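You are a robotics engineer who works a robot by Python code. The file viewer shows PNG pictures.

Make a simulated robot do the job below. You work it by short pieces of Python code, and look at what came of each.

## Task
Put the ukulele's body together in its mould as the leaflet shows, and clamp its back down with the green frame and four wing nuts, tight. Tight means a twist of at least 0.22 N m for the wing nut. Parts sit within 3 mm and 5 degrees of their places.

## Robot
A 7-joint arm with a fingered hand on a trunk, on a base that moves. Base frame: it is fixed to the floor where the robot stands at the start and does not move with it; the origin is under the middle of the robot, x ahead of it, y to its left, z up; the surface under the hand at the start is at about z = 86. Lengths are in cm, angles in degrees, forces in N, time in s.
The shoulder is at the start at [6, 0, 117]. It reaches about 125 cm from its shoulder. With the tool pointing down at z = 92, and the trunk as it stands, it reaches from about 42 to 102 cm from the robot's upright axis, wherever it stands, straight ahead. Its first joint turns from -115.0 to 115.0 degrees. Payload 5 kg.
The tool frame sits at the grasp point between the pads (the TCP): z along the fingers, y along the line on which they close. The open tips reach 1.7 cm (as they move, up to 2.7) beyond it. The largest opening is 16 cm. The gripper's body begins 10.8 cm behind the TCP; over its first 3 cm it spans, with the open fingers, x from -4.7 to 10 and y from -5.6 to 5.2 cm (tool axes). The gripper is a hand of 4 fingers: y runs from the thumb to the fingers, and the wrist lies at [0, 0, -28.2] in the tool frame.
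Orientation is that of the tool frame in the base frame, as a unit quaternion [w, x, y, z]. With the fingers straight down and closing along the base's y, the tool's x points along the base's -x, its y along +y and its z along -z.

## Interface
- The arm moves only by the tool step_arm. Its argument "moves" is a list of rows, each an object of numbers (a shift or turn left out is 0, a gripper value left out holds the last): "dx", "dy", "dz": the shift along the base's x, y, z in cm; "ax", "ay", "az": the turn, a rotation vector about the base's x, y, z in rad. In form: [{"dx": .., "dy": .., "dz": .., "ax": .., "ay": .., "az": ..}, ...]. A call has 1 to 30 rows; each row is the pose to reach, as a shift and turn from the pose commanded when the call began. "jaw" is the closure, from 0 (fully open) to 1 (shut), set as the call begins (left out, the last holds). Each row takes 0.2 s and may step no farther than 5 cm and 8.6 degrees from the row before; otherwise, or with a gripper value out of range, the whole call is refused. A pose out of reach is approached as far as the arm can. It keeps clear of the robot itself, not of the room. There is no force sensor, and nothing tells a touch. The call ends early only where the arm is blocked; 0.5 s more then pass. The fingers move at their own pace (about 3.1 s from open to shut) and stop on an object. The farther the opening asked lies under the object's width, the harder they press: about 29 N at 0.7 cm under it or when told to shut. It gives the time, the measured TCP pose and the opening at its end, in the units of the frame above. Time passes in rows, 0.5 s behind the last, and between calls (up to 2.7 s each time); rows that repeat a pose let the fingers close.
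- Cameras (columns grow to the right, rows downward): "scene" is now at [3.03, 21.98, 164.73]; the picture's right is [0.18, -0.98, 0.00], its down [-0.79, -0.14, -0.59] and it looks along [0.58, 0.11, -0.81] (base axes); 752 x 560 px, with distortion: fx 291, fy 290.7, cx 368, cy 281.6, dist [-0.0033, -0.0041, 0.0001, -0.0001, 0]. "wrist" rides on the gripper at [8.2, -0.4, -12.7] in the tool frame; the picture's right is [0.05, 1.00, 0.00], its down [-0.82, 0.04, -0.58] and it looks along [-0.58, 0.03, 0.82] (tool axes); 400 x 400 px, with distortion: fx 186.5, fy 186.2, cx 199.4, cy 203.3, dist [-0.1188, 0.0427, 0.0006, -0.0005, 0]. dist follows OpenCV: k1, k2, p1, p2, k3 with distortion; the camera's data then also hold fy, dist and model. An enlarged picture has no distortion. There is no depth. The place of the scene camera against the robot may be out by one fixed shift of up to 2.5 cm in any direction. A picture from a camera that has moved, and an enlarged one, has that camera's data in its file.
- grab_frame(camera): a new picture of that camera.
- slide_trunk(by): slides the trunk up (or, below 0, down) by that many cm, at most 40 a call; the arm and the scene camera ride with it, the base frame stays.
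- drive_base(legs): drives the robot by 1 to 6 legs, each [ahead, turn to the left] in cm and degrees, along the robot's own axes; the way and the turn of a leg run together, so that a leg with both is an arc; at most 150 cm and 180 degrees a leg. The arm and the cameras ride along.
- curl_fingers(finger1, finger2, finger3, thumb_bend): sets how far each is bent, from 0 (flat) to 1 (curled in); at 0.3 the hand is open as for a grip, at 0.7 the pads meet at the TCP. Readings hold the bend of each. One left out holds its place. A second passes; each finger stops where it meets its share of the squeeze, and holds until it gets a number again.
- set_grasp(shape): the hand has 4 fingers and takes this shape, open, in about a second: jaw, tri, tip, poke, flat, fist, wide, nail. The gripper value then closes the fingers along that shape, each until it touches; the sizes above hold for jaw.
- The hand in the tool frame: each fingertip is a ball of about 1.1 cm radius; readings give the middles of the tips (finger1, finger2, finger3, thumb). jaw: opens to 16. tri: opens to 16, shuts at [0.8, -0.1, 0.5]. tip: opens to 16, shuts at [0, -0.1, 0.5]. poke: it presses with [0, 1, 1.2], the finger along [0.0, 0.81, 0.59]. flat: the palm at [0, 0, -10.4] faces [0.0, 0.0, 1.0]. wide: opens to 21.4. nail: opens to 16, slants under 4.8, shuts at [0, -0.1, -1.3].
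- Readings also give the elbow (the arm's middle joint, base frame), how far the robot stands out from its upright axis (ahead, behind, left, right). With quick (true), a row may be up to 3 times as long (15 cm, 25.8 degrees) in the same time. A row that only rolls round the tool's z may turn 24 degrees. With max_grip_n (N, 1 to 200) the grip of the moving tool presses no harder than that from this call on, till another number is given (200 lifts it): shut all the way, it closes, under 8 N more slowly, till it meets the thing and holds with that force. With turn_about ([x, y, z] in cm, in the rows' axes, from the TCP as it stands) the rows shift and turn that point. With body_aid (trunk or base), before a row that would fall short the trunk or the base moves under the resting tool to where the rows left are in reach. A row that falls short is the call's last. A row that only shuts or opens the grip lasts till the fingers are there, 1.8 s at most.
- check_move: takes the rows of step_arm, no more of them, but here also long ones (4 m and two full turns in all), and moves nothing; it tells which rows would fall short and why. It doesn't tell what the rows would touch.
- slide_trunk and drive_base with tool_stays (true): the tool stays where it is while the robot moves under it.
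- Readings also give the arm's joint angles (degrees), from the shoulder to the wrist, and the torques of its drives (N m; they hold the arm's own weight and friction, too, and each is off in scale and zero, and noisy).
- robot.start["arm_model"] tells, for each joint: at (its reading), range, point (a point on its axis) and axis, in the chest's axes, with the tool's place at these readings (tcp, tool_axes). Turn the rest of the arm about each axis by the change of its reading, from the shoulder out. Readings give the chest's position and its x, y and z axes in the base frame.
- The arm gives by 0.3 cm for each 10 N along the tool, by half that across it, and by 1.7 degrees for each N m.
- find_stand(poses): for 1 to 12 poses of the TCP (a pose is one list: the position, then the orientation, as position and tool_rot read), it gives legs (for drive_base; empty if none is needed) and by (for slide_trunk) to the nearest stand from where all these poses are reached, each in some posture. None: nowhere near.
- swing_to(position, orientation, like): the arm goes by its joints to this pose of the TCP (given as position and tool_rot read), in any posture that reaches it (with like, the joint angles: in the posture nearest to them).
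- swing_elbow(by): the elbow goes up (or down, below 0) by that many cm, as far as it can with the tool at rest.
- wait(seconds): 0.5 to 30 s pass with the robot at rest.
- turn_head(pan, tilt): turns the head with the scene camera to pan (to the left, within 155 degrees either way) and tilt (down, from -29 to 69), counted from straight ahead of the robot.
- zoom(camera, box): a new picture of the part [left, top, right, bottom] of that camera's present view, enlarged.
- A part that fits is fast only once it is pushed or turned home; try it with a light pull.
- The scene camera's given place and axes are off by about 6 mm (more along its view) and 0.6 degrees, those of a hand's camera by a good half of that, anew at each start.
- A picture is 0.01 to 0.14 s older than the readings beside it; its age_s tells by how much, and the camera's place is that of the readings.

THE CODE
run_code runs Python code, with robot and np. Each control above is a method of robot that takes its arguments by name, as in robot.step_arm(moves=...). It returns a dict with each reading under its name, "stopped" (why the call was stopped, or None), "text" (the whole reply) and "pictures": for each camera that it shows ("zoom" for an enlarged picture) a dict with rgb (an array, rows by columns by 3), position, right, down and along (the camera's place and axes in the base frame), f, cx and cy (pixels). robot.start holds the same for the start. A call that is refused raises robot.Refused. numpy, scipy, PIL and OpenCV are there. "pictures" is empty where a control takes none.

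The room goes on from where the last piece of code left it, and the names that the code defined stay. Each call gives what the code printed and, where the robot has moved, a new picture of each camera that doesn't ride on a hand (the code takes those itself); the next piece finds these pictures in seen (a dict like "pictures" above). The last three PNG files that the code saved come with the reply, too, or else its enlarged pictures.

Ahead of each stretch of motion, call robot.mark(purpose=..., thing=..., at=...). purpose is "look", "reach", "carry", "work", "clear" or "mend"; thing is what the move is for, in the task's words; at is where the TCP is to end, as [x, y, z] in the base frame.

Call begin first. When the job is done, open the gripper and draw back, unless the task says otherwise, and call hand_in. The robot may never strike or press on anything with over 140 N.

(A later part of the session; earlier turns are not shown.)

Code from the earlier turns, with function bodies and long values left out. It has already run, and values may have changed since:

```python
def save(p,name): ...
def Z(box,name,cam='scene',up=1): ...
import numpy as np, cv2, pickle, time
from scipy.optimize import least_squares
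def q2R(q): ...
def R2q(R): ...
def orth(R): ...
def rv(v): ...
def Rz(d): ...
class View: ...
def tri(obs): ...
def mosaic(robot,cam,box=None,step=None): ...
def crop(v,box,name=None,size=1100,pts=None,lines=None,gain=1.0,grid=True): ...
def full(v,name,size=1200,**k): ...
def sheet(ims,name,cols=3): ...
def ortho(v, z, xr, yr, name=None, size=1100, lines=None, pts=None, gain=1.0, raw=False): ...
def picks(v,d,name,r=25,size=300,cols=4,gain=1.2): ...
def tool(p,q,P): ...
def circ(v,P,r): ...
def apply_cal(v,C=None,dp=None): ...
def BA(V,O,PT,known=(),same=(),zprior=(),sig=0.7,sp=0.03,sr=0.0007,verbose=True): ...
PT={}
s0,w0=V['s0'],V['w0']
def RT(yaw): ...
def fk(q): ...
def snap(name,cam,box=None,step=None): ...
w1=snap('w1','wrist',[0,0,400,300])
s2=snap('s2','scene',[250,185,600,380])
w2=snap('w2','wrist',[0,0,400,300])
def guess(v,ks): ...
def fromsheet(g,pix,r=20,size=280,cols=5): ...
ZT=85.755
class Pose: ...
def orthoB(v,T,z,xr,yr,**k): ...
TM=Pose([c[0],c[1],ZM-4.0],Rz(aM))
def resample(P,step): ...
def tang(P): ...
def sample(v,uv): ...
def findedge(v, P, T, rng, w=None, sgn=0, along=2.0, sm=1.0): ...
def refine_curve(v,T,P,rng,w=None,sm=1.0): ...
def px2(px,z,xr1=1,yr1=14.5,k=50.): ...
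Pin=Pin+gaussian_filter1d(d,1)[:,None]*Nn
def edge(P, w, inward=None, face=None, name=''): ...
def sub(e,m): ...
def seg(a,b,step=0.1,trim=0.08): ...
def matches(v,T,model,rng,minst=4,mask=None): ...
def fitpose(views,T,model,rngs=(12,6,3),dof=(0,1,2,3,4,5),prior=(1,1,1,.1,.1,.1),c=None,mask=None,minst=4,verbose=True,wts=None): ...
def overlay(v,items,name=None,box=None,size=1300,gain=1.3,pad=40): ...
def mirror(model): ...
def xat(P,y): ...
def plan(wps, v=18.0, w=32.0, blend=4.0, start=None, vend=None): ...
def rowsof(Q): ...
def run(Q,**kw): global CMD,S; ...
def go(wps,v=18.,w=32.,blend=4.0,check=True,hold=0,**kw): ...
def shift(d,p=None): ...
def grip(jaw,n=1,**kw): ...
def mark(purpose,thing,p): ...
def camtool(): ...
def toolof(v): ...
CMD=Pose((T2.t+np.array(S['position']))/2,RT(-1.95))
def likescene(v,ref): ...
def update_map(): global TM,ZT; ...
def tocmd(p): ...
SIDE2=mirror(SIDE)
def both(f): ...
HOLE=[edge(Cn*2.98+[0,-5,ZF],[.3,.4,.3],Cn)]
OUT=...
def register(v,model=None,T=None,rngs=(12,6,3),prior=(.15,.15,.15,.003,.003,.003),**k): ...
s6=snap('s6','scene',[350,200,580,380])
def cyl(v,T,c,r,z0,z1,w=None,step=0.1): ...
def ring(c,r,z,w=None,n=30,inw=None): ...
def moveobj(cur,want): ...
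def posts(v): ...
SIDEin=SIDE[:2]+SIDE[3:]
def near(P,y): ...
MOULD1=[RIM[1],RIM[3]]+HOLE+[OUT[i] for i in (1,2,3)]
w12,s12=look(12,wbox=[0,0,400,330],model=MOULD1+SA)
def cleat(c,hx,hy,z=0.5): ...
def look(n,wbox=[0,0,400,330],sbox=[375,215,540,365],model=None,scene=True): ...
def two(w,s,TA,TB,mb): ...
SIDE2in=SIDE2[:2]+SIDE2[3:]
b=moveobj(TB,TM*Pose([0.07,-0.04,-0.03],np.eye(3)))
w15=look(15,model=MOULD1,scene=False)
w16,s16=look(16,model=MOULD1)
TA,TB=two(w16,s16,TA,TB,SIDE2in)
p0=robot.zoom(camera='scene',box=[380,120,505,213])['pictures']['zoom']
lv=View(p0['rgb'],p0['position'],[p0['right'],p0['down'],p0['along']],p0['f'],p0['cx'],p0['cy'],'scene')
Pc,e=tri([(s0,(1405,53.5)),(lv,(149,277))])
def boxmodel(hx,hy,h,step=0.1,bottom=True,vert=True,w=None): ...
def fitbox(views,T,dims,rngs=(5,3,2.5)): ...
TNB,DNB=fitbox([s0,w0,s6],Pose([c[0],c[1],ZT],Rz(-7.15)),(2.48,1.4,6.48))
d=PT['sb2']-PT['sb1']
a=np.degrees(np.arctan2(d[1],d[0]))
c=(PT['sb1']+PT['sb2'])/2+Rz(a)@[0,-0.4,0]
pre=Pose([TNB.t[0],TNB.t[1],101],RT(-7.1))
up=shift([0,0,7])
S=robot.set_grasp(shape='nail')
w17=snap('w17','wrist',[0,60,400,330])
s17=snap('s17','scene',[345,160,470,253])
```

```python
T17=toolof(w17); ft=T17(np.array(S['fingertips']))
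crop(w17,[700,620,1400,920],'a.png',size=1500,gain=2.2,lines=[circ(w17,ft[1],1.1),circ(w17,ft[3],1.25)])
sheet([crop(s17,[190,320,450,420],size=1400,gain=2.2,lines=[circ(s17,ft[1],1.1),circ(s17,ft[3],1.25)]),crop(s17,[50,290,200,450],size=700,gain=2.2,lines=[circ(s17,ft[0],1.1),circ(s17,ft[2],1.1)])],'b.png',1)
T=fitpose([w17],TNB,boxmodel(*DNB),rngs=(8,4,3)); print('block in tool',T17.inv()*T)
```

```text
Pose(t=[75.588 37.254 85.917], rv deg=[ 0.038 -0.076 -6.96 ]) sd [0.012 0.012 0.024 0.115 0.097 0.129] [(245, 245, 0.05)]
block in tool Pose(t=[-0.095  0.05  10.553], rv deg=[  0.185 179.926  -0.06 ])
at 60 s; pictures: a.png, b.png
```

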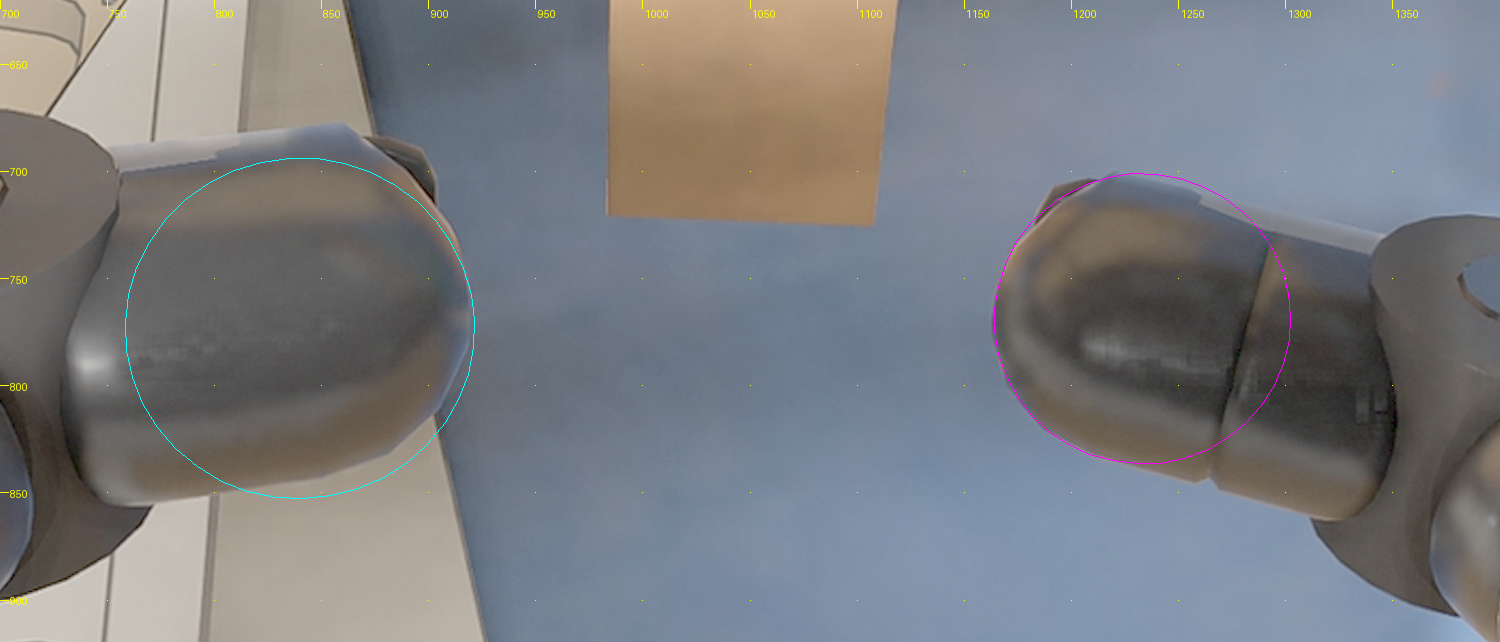

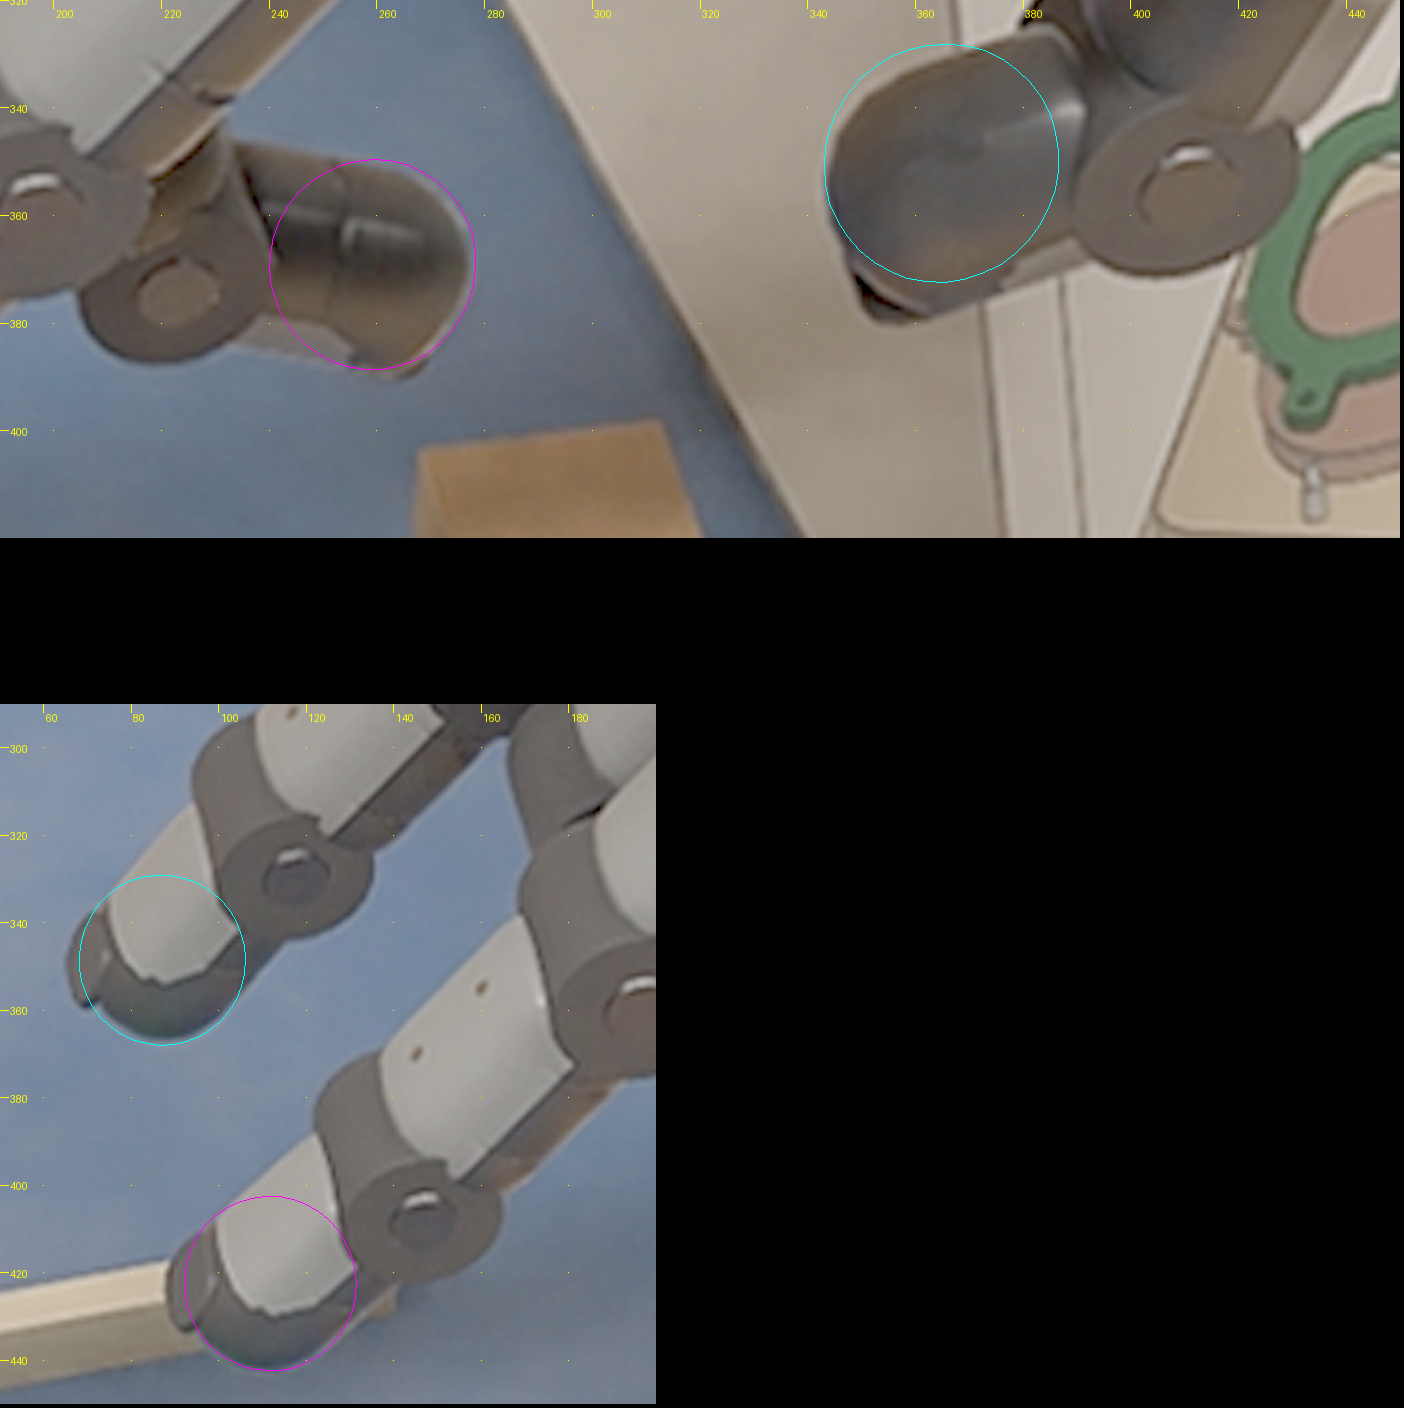

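```python
GN=Pose([0,0.72,6.47+0.08],RT(-90)@rv([np.radians(-1.5),0,0]))
G=TNB*GN; pre=shift([0,0,5.5],G)
mark('reach','neck block',G)
go([tocmd(pre)],v=18,w=40)
S=robot.set_grasp(shape='tri'); print(S['fingertips'])
go([shift([0,0,-3.0])],v=2,jaw=1-6.4/16,hold=1); print(S['fingertips'])
w18=snap('w18','wrist',[0,60,400,330]); 
NB=boxmodel(*DNB)
T=fitpose([w18],TNB,NB,rngs=(8,4,3)); print('tool in block',T.inv()*toolof(w18),GN)
overlay(w18,[(T,NB)],'a.png',box=[0,0,2100,1400],gain=1.5)
```

```text
t 63.0 rows 14 cmd [75.755 38.039 97.911] read-cmd [-0.075  0.091  0.109] [ 0.097  0.032 -0.11 ] gap 3.76 q [1.3, 37.6, -11.7, 95.6, 9.9, 46.5, -12.1] 
[[3.05, 9.06, 0.62], [0.05, 8.86, 0.71], [-2.96, 12.48, -1.48], [0.02, -8.64, 0.59]]
t 66.6 rows 12 cmd [75.755 38.039 94.911] read-cmd [-0.085  0.121  0.059] [0.019 0.118 0.051] gap 6.41 q [1.7, 39.7, -11.1, 96.1, 10.3, 43.8, -12.6] 
[[2.97, 4.16, 0.58], [-0.05, 4.16, 0.57], [-2.96, 12.48, -1.48], [-0.04, -4.55, 0.37]]
Pose(t=[75.58  37.248 85.86 ], rv deg=[-0.072  0.004 -6.923]) sd [0.011 0.01  0.021 0.084 0.119 0.157] [(267, 267, 0.13)]
tool in block Pose(t=[-0.031  0.732  9.13 ], rv deg=[126.734 126.618   1.399]) Pose(t=[0.   0.72 6.55], rv deg=[126.524 126.524   1.656])
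at 67 s; pictures: scene, a.png
```

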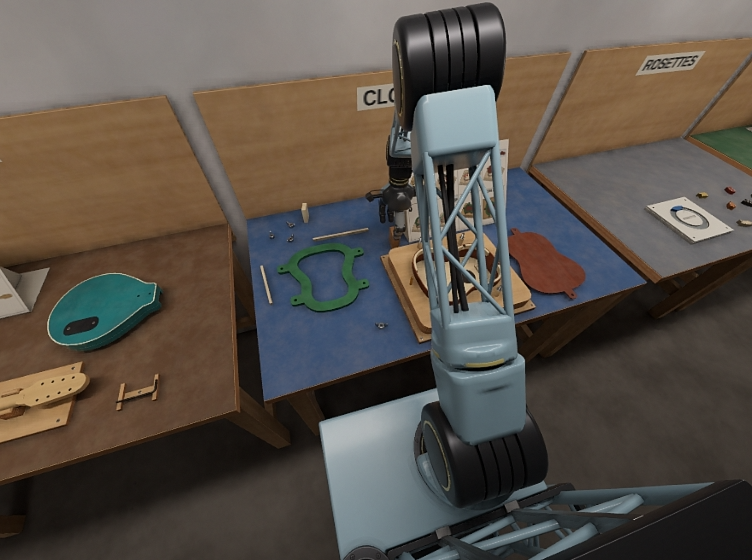

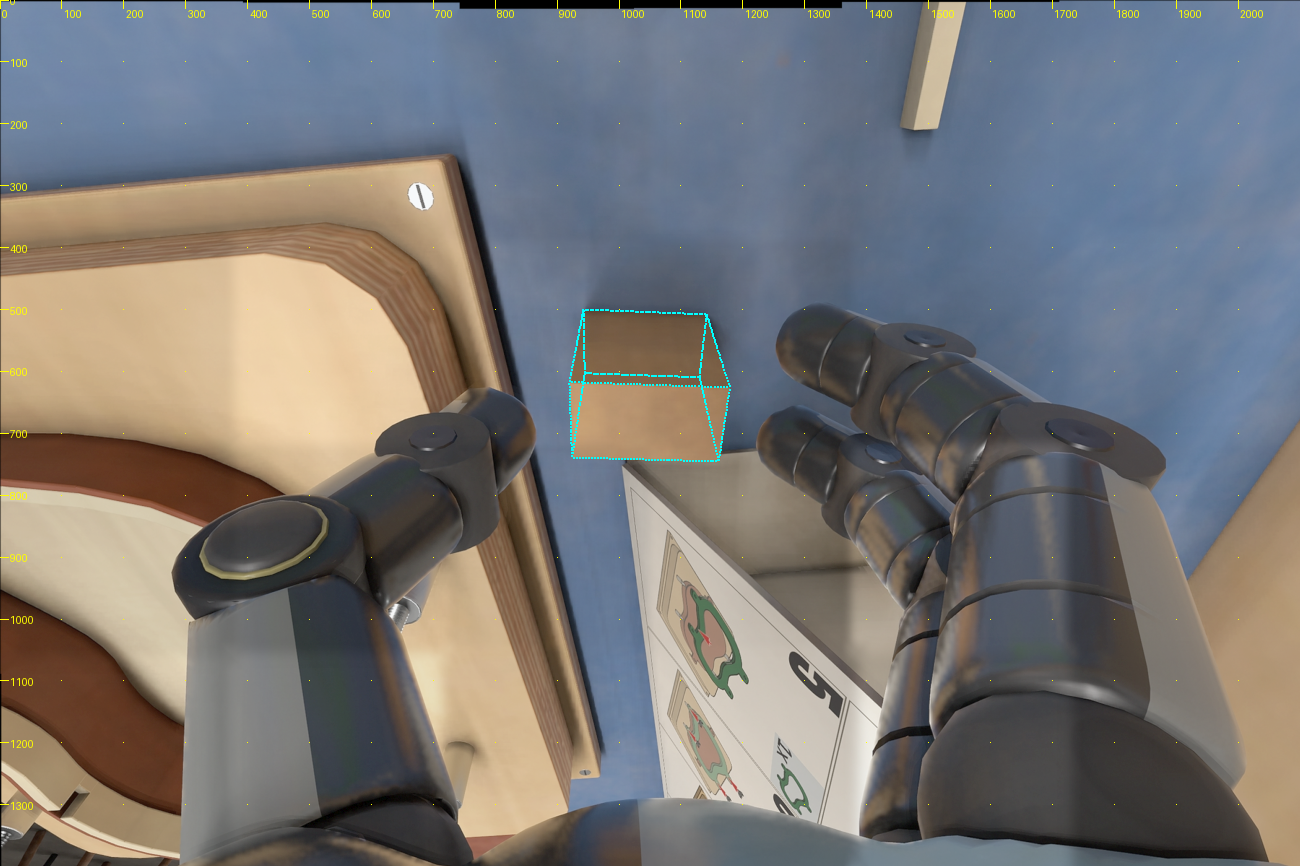

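```python
go([shift([0.1,0,-2.6])],v=7)
grip(1.0,max_grip_n=14)
mark('carry','neck block',TM([0,-11.05,6.7]))
go([shift([0,0,2.0])],v=7,hold=1)
w19=snap('w19','wrist',[100,60,300,280])
T=fitpose([w19],toolof(w19)*GN.inv(),NB,rngs=(14,7,3)); HN=toolof(w19).inv()*T; print('tool in block',HN.inv(),GN)
overlay(w19,[(T,NB)],'a.png',box=[0,0,w19.img.shape[1],w19.img.shape[0]],gain=1.5,size=1000)
```

```text
t 67.5 rows 3 cmd [75.855 38.039 92.311] read-cmd [-0.125 -0.059 -0.061] [-0.057  0.204  0.05 ] gap 6.43 q [2.2, 41.9, -10.6, 96.1, 10.7, 41.8, -12.9] 
t 68.8 rows 1 cmd [75.855 38.039 92.311] read-cmd [-0.105 -0.049 -0.031] [-0.057  0.204  0.05 ] gap 4.53 q [2.2, 41.8, -10.6, 96.1, 10.7, 41.7, -12.9] 
tips [[3.07, 2.67, 0.64], [-0.05, 3.56, 0.68], [-2.96, 12.48, -1.48], [0.0, -3.72, 0.45]] bend [0.62, 0.58, 0.01, 0.57]
t 69.9 rows 3 cmd [75.855 38.039 94.311] read-cmd [ 0.025 -0.019  0.069] [0.019 0.118 0.051] gap 3.79 q [2.0, 40.4, -10.8, 95.9, 10.3, 43.4, -12.5] 
Pose(t=[75.615 37.011 88.091], rv deg=[-3.327  2.728 -5.266]) sd [0.025 0.05  0.059 0.407 0.275 0.518] [(46, 33, 0.58)]
tool in block Pose(t=[-0.108  0.523  6.426], rv deg=[129.017 124.871   8.146]) Pose(t=[0.   0.72 6.55], rv deg=[126.524 126.524   1.656])
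at 71 s; pictures: scene, a.png
```

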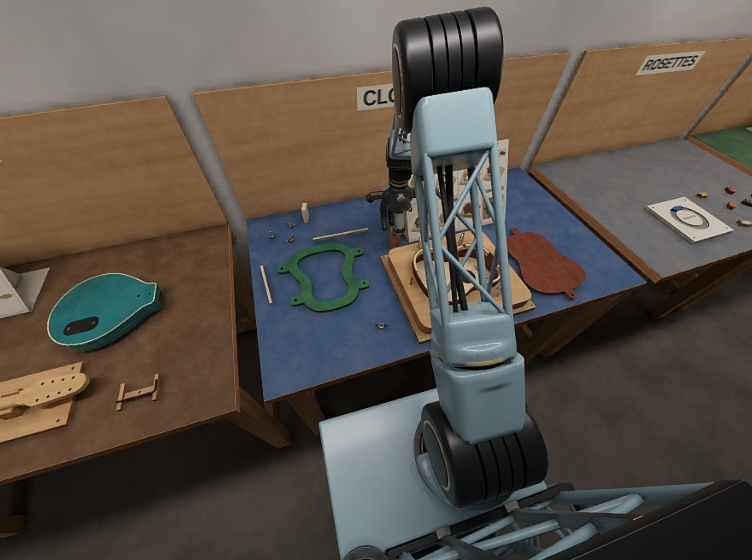

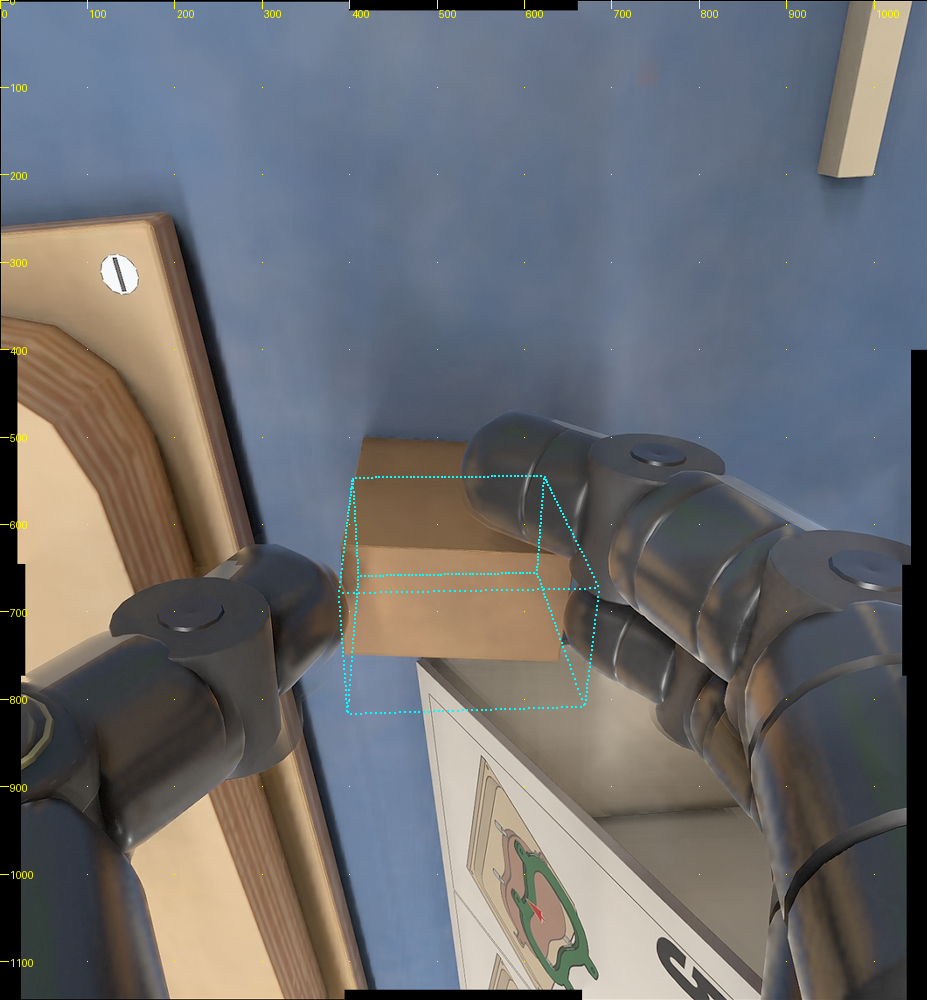

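```python
print(S['text'])
T=fitpose([w19],TNB,NB,rngs=(14,7,3)); print('tool in block',T.inv()*toolof(w19))
ft=toolof(w19)(np.array(S['fingertips']))
overlay(w19,[(T,NB)],'a.png',box=[250,400,800,850],gain=1.8,size=1000)
crop(w19,[250,400,800,850],'b.png',gain=1.8,size=1000,lines=[circ(w19,ft[0],1.1),circ(w19,ft[1],1.1),circ(w19,ft[3],1.2)])
```

```text
t: 69.9
position: [75.88, 38.02, 94.38]
tool_rot: [0.009, 0.749, 0.662, 0.008]
finger_gap: 3.79
shape: tri
bend: [0.7, 0.58, 0.01, 0.57]
fingertips: [[2.97, 1.09, 0.6], [-0.05, 3.56, 0.68], [-2.96, 12.48, -1.48], [-0.1, -3.78, 0.46]]
joint angles: [2.0, 40.4, -10.8, 95.9, 10.3, 43.4, -12.5]
joint torques: [-0.89, -40.1, -0.79, -12.43, -0.1, 0.17, -0.04]
elbow: [41.79, 49.32, 152.6]
joints allow a turn about the tool's z of: [220.0, -210.0]
trunk travel left (down, up): [-52.5, 46.5]
robot x, y, heading: [0.28, 52.64, -1.6]
stands out: [89.9, 31.0, 35.0, 35.0]
chest position: [0.13, 52.61, 116.87]
chest axes: [[0.9994, -0.0339, -0.0001], [0.0339, 0.9994, 0.0], [0.0001, 0.0, 1.0]]
head pan, tilt: [-15.1, 52.9]
Pose(t=[75.7   37.23  86.016], rv deg=[-0.031 -0.049 -7.765]) sd [0.016 0.013 0.026 0.102 0.165 0.199] [(202, 194, 0.13)]
tool in block Pose(t=[0.093 0.684 8.456], rv deg=[125.916 127.388   1.491])
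at 71 s; pictures: a.png, b.png
```

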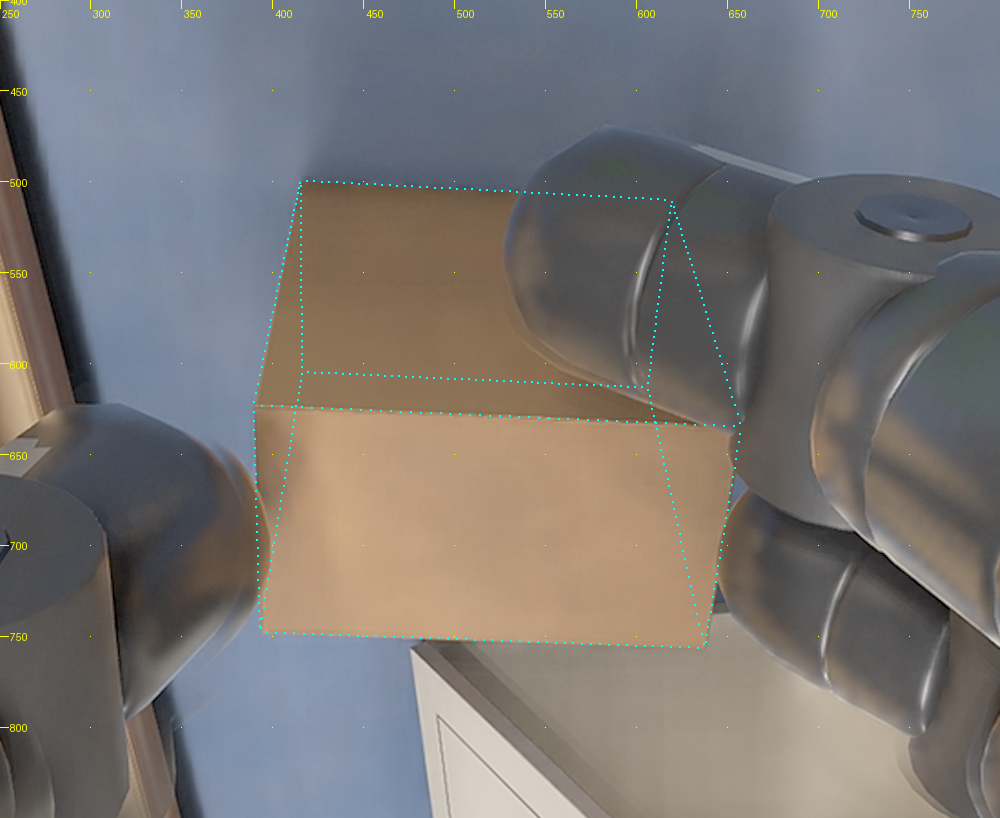

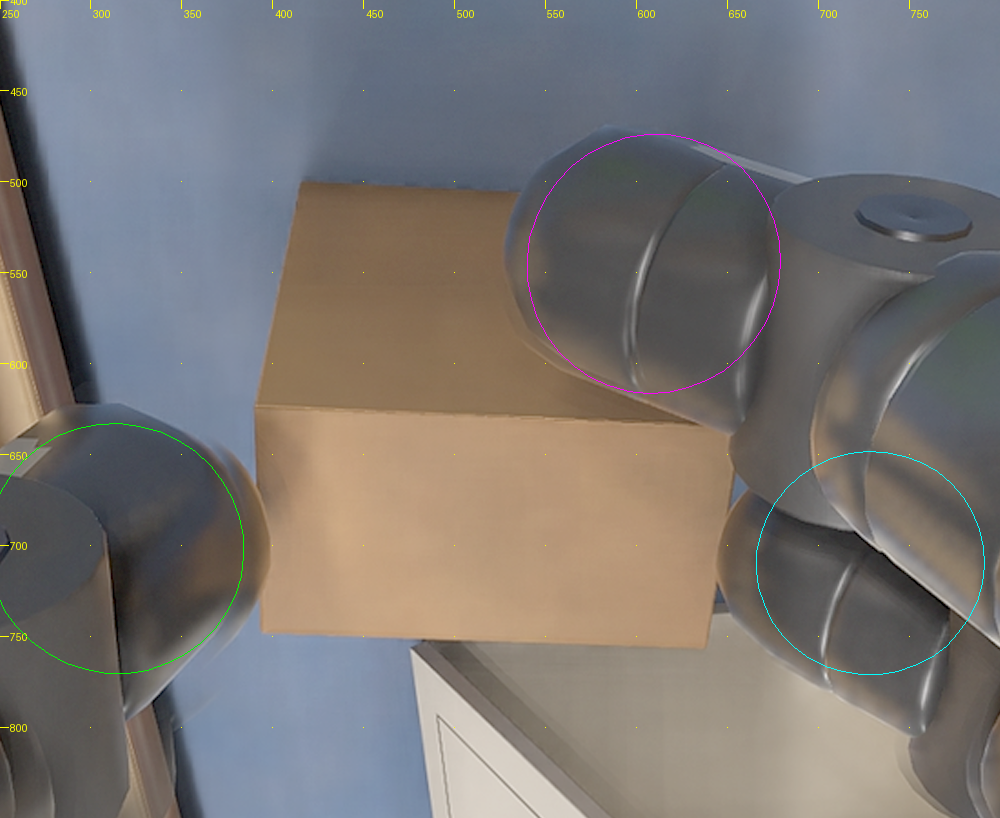

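```python
mark('mend','neck block',G)
grip(1-6.4/16)
go([shift([0.0,0,-2.05])],v=6)
grip(1.0,max_grip_n=14)
for i in range(2):
    grip(1.0,n=4)
w20=snap('w20','wrist',[130,110,270,250])
ft=toolof(w20)(np.array(S['fingertips']))
T=fitpose([w20],T,NB,rngs=(8,5,3)); print('tool in block',T.inv()*toolof(w20))
full(w20,'a.png',gain=1.8,size=900,lines=[circ(w20,ft[0],1.1),circ(w20,ft[1],1.1),circ(w20,ft[3],1.2)])
```

```text
t 71.7 rows 1 cmd [75.855 38.039 94.311] read-cmd [ 0.025 -0.029  0.059] [0.019 0.118 0.051] gap 6.24 q [2.0, 40.4, -10.8, 95.9, 10.3, 43.4, -12.6] 
tips [[2.94, 4.2, 0.76], [-0.09, 4.14, 0.54], [-2.96, 12.48, -1.48], [-0.03, -4.34, 0.44]] bend [0.54, 0.54, 0.02, 0.54]
t 72.7 rows 3 cmd [75.855 38.039 92.261] read-cmd [ 0.085 -0.089  0.009] [-0.057  0.204  0.05 ] gap 6.26 q [2.3, 41.9, -10.4, 96.1, 10.6, 41.7, -12.8] 
t 74.0 rows 1 cmd [75.855 38.039 92.261] read-cmd [ 0.075 -0.079  0.019] [-0.057  0.204  0.05 ] gap 4.18 q [2.3, 41.9, -10.4, 96.1, 10.6, 41.6, -12.8] 
tips [[2.98, 2.36, 0.72], [0.03, 3.49, 0.79], [-2.96, 12.48, -1.48], [-0.01, -3.72, 0.43]] bend [0.63, 0.57, 0.02, 0.58]
t 75.3 rows 4 cmd [75.855 38.039 92.261] read-cmd [ 0.075 -0.069  0.029] [0.019 0.118 0.051] gap 3.16 q [2.3, 41.9, -10.4, 96.1, 10.6, 41.6, -12.8] 
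tips [[3.05, 0.18, 0.34], [0.06, 3.57, 0.73], [-3.01, 11.58, -0.82], [-0.03, -3.24, 0.4]] bend [0.73, 0.57, 0.09, 0.6]
t 76.3 rows 4 cmd [75.855 38.039 92.261] read-cmd [ 0.075 -0.069  0.019] [-0.057  0.204  0.05 ] gap 3.08 q [2.3, 41.9, -10.4, 96.1, 10.6, 41.6, -12.8] 
tips [[2.96, -0.05, 0.19], [0.06, 3.57, 0.73], [-3.06, 9.87, 0.46], [-0.03, -3.24, 0.4]] bend [0.74, 0.57, 0.23, 0.6]
Pose(t=[75.592 37.269 85.992], rv deg=[ 0.099  0.685 -7.193]) sd [0.115 0.022 0.029 0.141 1.121 0.82 ] [(113, 107, 0.09)]
tool in block Pose(t=[0.102 0.653 6.299], rv deg=[126.055 126.383   2.121])
at 76 s; pictures: scene, a.png
```

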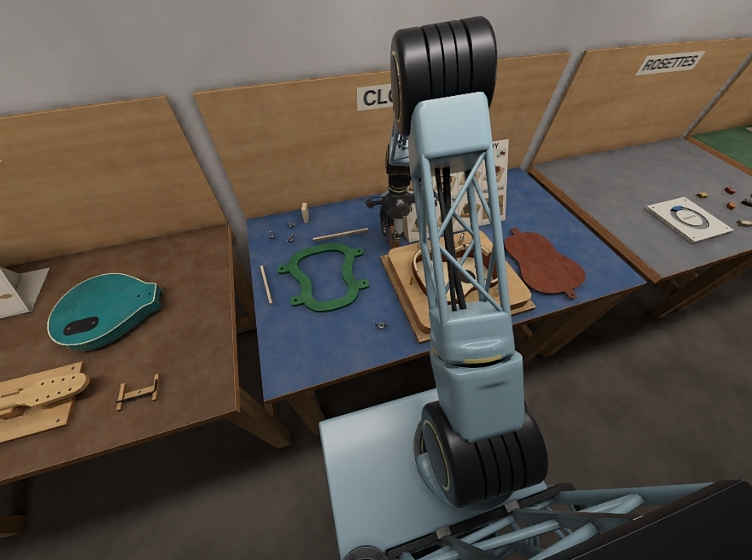

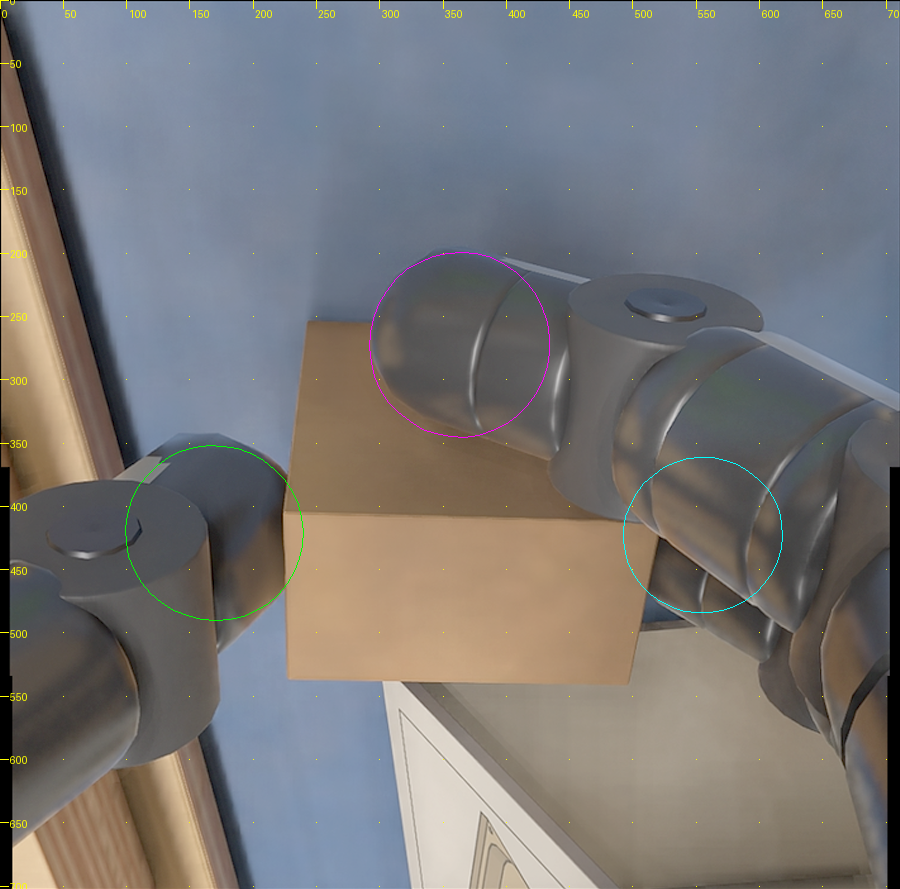

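```python
S=robot.wait(seconds=0.5); print(S['text'])
w21=snap('w21','wrist',[100,110,400,330])
full(w21,'a.png',gain=1.8,size=1200)
```

```text
t: 76.8
position: [75.93, 37.97, 92.28]
tool_rot: [0.009, 0.749, 0.662, 0.007]
finger_gap: 3.08
shape: tri
bend: [0.74, 0.57, 0.23, 0.6]
fingertips: [[2.96, -0.05, 0.19], [0.06, 3.57, 0.73], [-3.06, 9.87, 0.46], [-0.03, -3.24, 0.4]]
joint angles: [2.3, 41.9, -10.4, 96.1, 10.6, 41.6, -12.8]
joint torques: [-1.13, -40.25, -1.58, -11.86, -0.18, -0.03, 0.11]
elbow: [42.68, 49.05, 151.35]
trunk travel left (down, up): [-52.5, 46.5]
robot x, y, heading: [0.28, 52.64, -1.6]
stands out: [87.2, 31.0, 35.0, 35.0]
chest position: [0.13, 52.61, 116.87]
chest axes: [[0.9994, -0.0339, -0.0001], [0.0339, 0.9994, 0.0], [0.0001, 0.0, 1.0]]
head pan, tilt: [-15.1, 52.9]
at 77 s; pictures: scene, a.png
```

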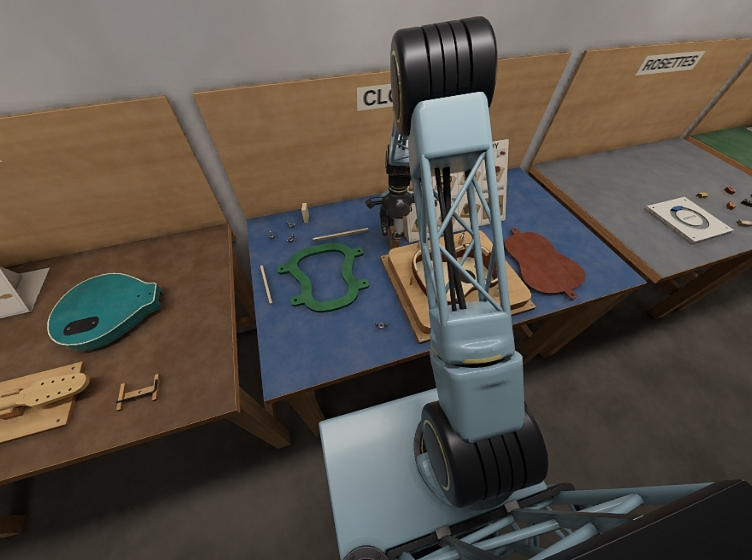

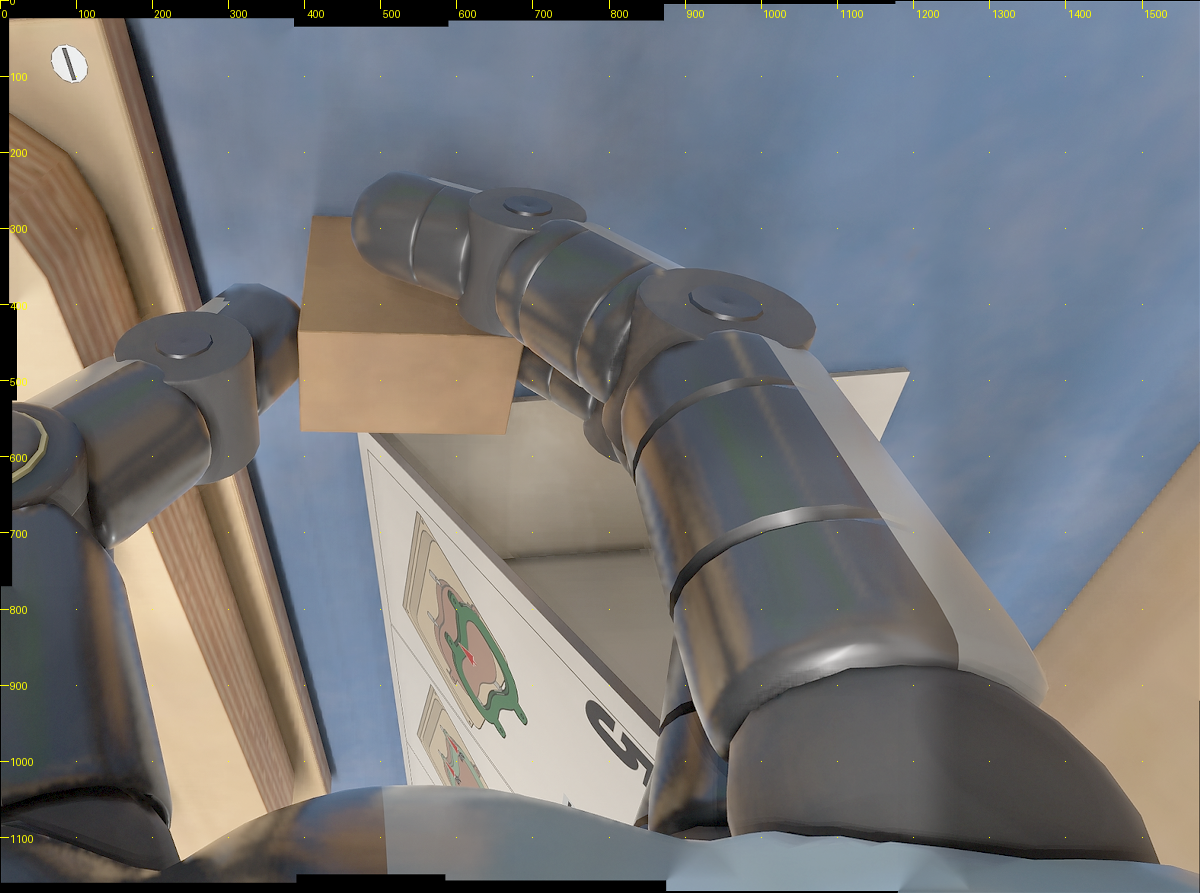

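```python
mark('carry','neck block',TM([0,-11.05,6.7]))
go([shift([0,0,2.0])],v=6,hold=1); print(S['fingertips'])
w22=snap('w22','wrist',[130,110,270,250])
T=fitpose([w22],toolof(w22)*Pose([0.1,0.65,6.35],GN.R).inv(),NB,rngs=(10,5,3),prior=(.3,.3,.3,.05,.05,.05)); HN=toolof(w22).inv()*T; print('tool in block',HN.inv(),GN)
overlay(w22,[(T,NB)],'a.png',box=[0,0,w22.img.shape[1],w22.img.shape[0]],gain=1.5,size=900)
```

```text
t 77.7 rows 4 cmd [75.855 38.039 94.261] read-cmd [-0.015  0.001 -0.001] [-0.067  0.042  0.05 ] gap 3.08 q [2.1, 40.4, -10.7, 96.0, 10.2, 43.2, -12.5] 
[[2.96, -0.05, 0.19], [0.06, 3.57, 0.73], [-3.06, 9.87, 0.46], [-0.03, -3.24, 0.4]]
Pose(t=[75.521 37.388 87.997], rv deg=[ 0.569  0.906 -7.448]) sd [0.096 0.021 0.029 0.132 0.956 0.702] [(115, 109, 0.08)]
tool in block Pose(t=[0.098 0.662 6.309], rv deg=[125.272 126.298   1.947]) Pose(t=[0.   0.72 6.55], rv deg=[126.524 126.524   1.656])
at 78 s; pictures: scene, a.png
```

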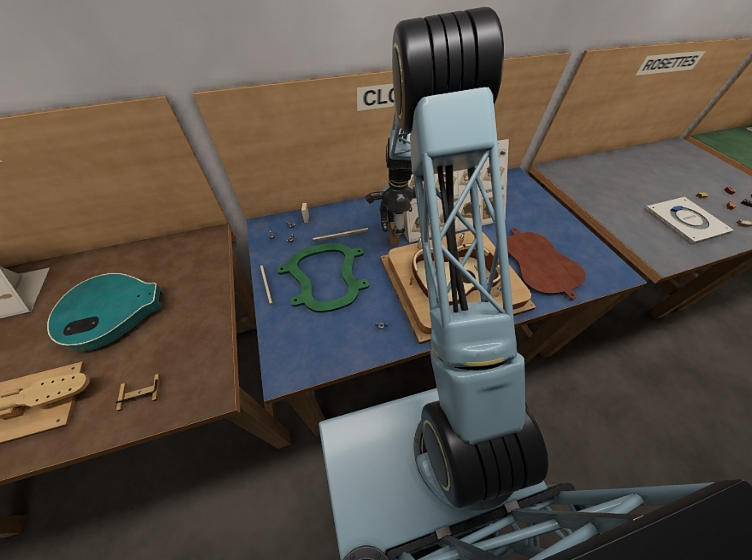

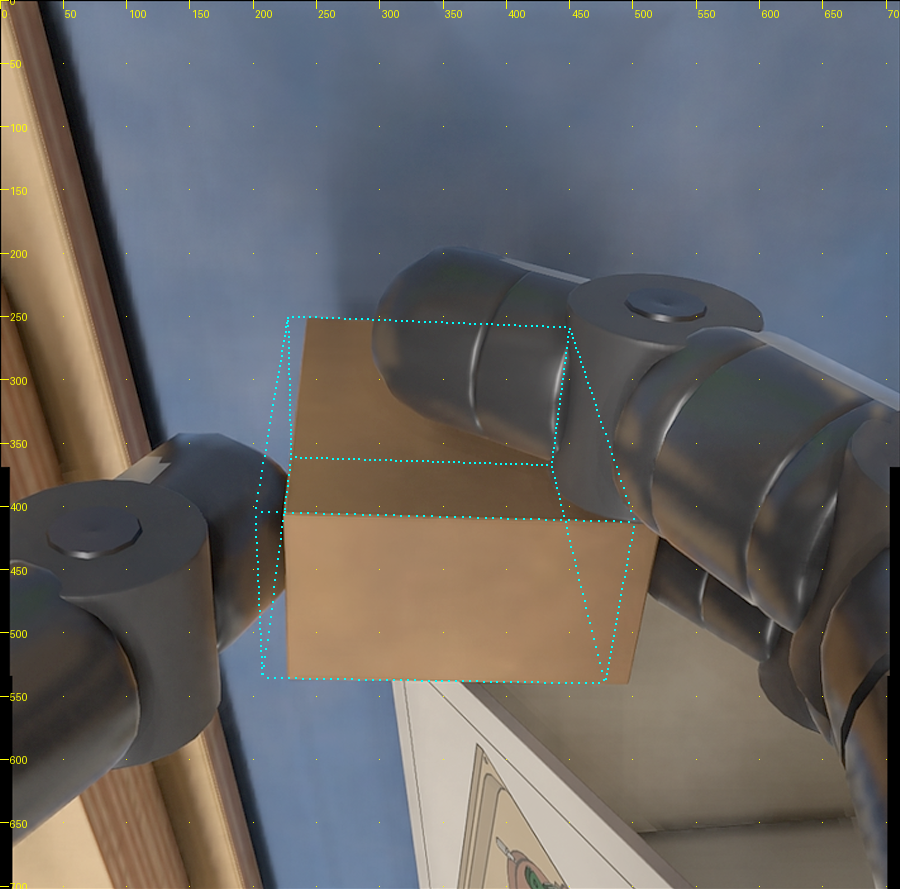

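```python
T=fitpose([w22],toolof(w22)*Pose([-0.2,0.66,6.31],GN.R).inv(),NB,rngs=(8,5,3),prior=(.3,.3,.3,.05,.05,.05)); HN=toolof(w22).inv()*T; print('tool in block',HN.inv(),GN)
want=TM*Pose([0,-11.0,1.9],np.eye(3)); tgt=want*HN.inv()
a=shift([-0.5,0.3,104.5-CMD.t[2]]); m=Pose([60,33,104.5],tgt.R); m.blend=8; b=Pose([tgt.t[0],tgt.t[1]+0.5,104.5],tgt.R); b.blend=4
go([a,m,tocmd(b),tocmd(tgt)],v=18,blend=4,hold=1)
def rel(T,model): return [dict(e,P=(TM.inv()*T)(e['P'])) for e in model]
SAB=rel(TA,SIDEin)+rel(TB,SIDE2in)
MOULD2=HOLE+[OUT[i] for i in (1,2,3)]+SAB
w23=look(23,model=MOULD2,scene=False)
T=fitpose([w23],toolof(w23)*HN,NB,rngs=(8,5,3),prior=(.3,.3,.3,.05,.05,.05)); print('block',TM.inv()*T)
overlay(w23,[(T,NB),(TM,MOULD2+posts(w23))],'a.png',size=1400)
```

```text
Pose(t=[75.84  37.348 87.998], rv deg=[ 0.569  1.193 -7.623]) sd [0.015 0.016 0.018 0.116 0.151 0.188] [(200, 194, 0.1)]
tool in block Pose(t=[-0.256  0.657  6.302], rv deg=[124.943 126.352   2.281]) Pose(t=[0.   0.72 6.55], rv deg=[126.524 126.524   1.656])
t 81.6 rows 18 cmd [52.172 14.4   95.869] read-cmd [-0.172  0.03  -0.059] [-0.001  0.312  0.247] gap 3.08 q [28.1, 29.3, -12.3, 115.1, 12.5, 34.6, -52.0] 
Pose(t=[52.402 24.753 87.783], rv deg=[ 0.081 -0.1    0.186]) sd [0.011 0.01  0.005 0.029 0.029 0.016] [(736, 578, 0.28)]
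  cam corr [-0.069 -0.012 -0.071] [-0.081  0.099  0.058]
  tool-cmd [-0.215 -0.006 -0.067] [-0.06  0.3   0.12]
Pose(t=[52.172 13.734 89.467], rv deg=[0.298 0.495 0.29 ]) sd [0.015 0.016 0.018 0.126 0.148 0.196] [(198, 193, 0.12)]
block Pose(t=[ -0.169 -10.98    1.76 ], rv deg=[0.299 0.494 0.046])
at 82 s; pictures: scene, a.png
```

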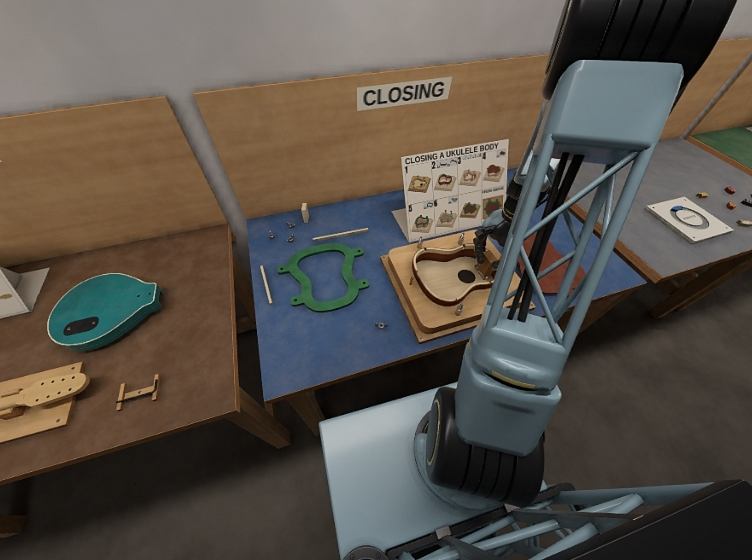

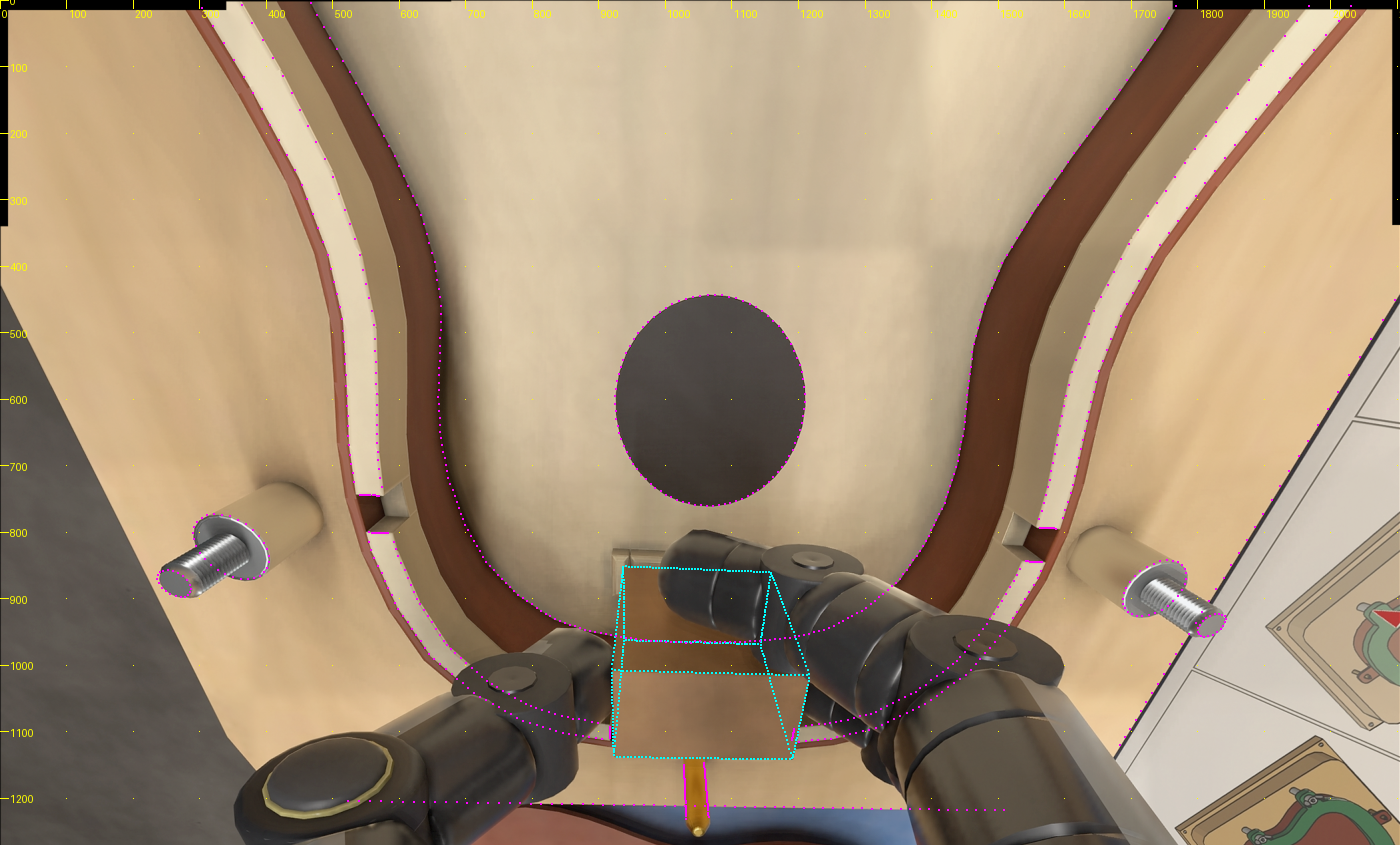

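```python
want=TM*Pose([0,-11.78,0.95],np.eye(3))
a=moveobj(T,TM*Pose([0,-11.7,1.4],np.eye(3)))
go([a,moveobj(T,want)],v=2.5,w=3,blend=0.3,hold=1)
OFF=np.array([-0.15,-0.01,0.0])
w24=look(24,wbox=[0,40,400,300],model=MOULD2,scene=False)
T=fitpose([w24],toolof(w24)*HN,NB,rngs=(8,5,3),prior=(.3,.3,.3,.05,.05,.05)); print('block',TM.inv()*T)
def rect(x0,x1,y0,y1,z): return [edge(seg((x0,y0,z),(x1,y0,z),0.05,0),None),edge(seg((x0,y1,z),(x1,y1,z),0.05,0),None),edge(seg((x0,y0,z),(x0,y1,z),0.05,0),None),edge(seg((x1,y0,z),(x1,y1,z),0.05,0),None)]
CLN=rect(-3.12,-2.53,-11.17,-9.65,0.62)+rect(2.53,3.12,-11.17,-9.65,0.62)+rect(-2.5,2.5,-10.3,-9.65,0.62)
u=w24.proj(TM([-2.2,-10.5,0.6]))
overlay(w24,[(T,NB),(TM,CLN)],'a.png',box=[u[0]-80,u[1]-70,u[0]+80,u[1]+90],size=1000,gain=1.6)
```

```text
t 83.0 rows 6 cmd [52.29  13.633 95.054] read-cmd [-0.14   0.007 -0.014] [-0.022 -0.166  0.291] gap 3.08 q [28.6, 30.2, -12.5, 114.9, 14.3, 33.3, -54.1] 
Pose(t=[52.335 24.736 87.648], rv deg=[0.072 0.092 0.178]) sd [0.012 0.01  0.005 0.031 0.032 0.02 ] [(636, 521, 0.39)]
  cam corr [-0.07   0.001  0.059] [-0.072 -0.092  0.066]
  tool-cmd [-0.165 -0.009  0.105] [-0.008 -0.18   0.192]
Pose(t=[52.447 12.942 88.839], rv deg=[ 0.077 -0.492  0.313]) sd [0.016 0.017 0.018 0.125 0.157 0.195] [(200, 194, 0.18)]
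block Pose(t=[  0.102 -11.773   1.132], rv deg=[ 0.076 -0.492  0.069])
at 83 s; pictures: scene, a.png
```

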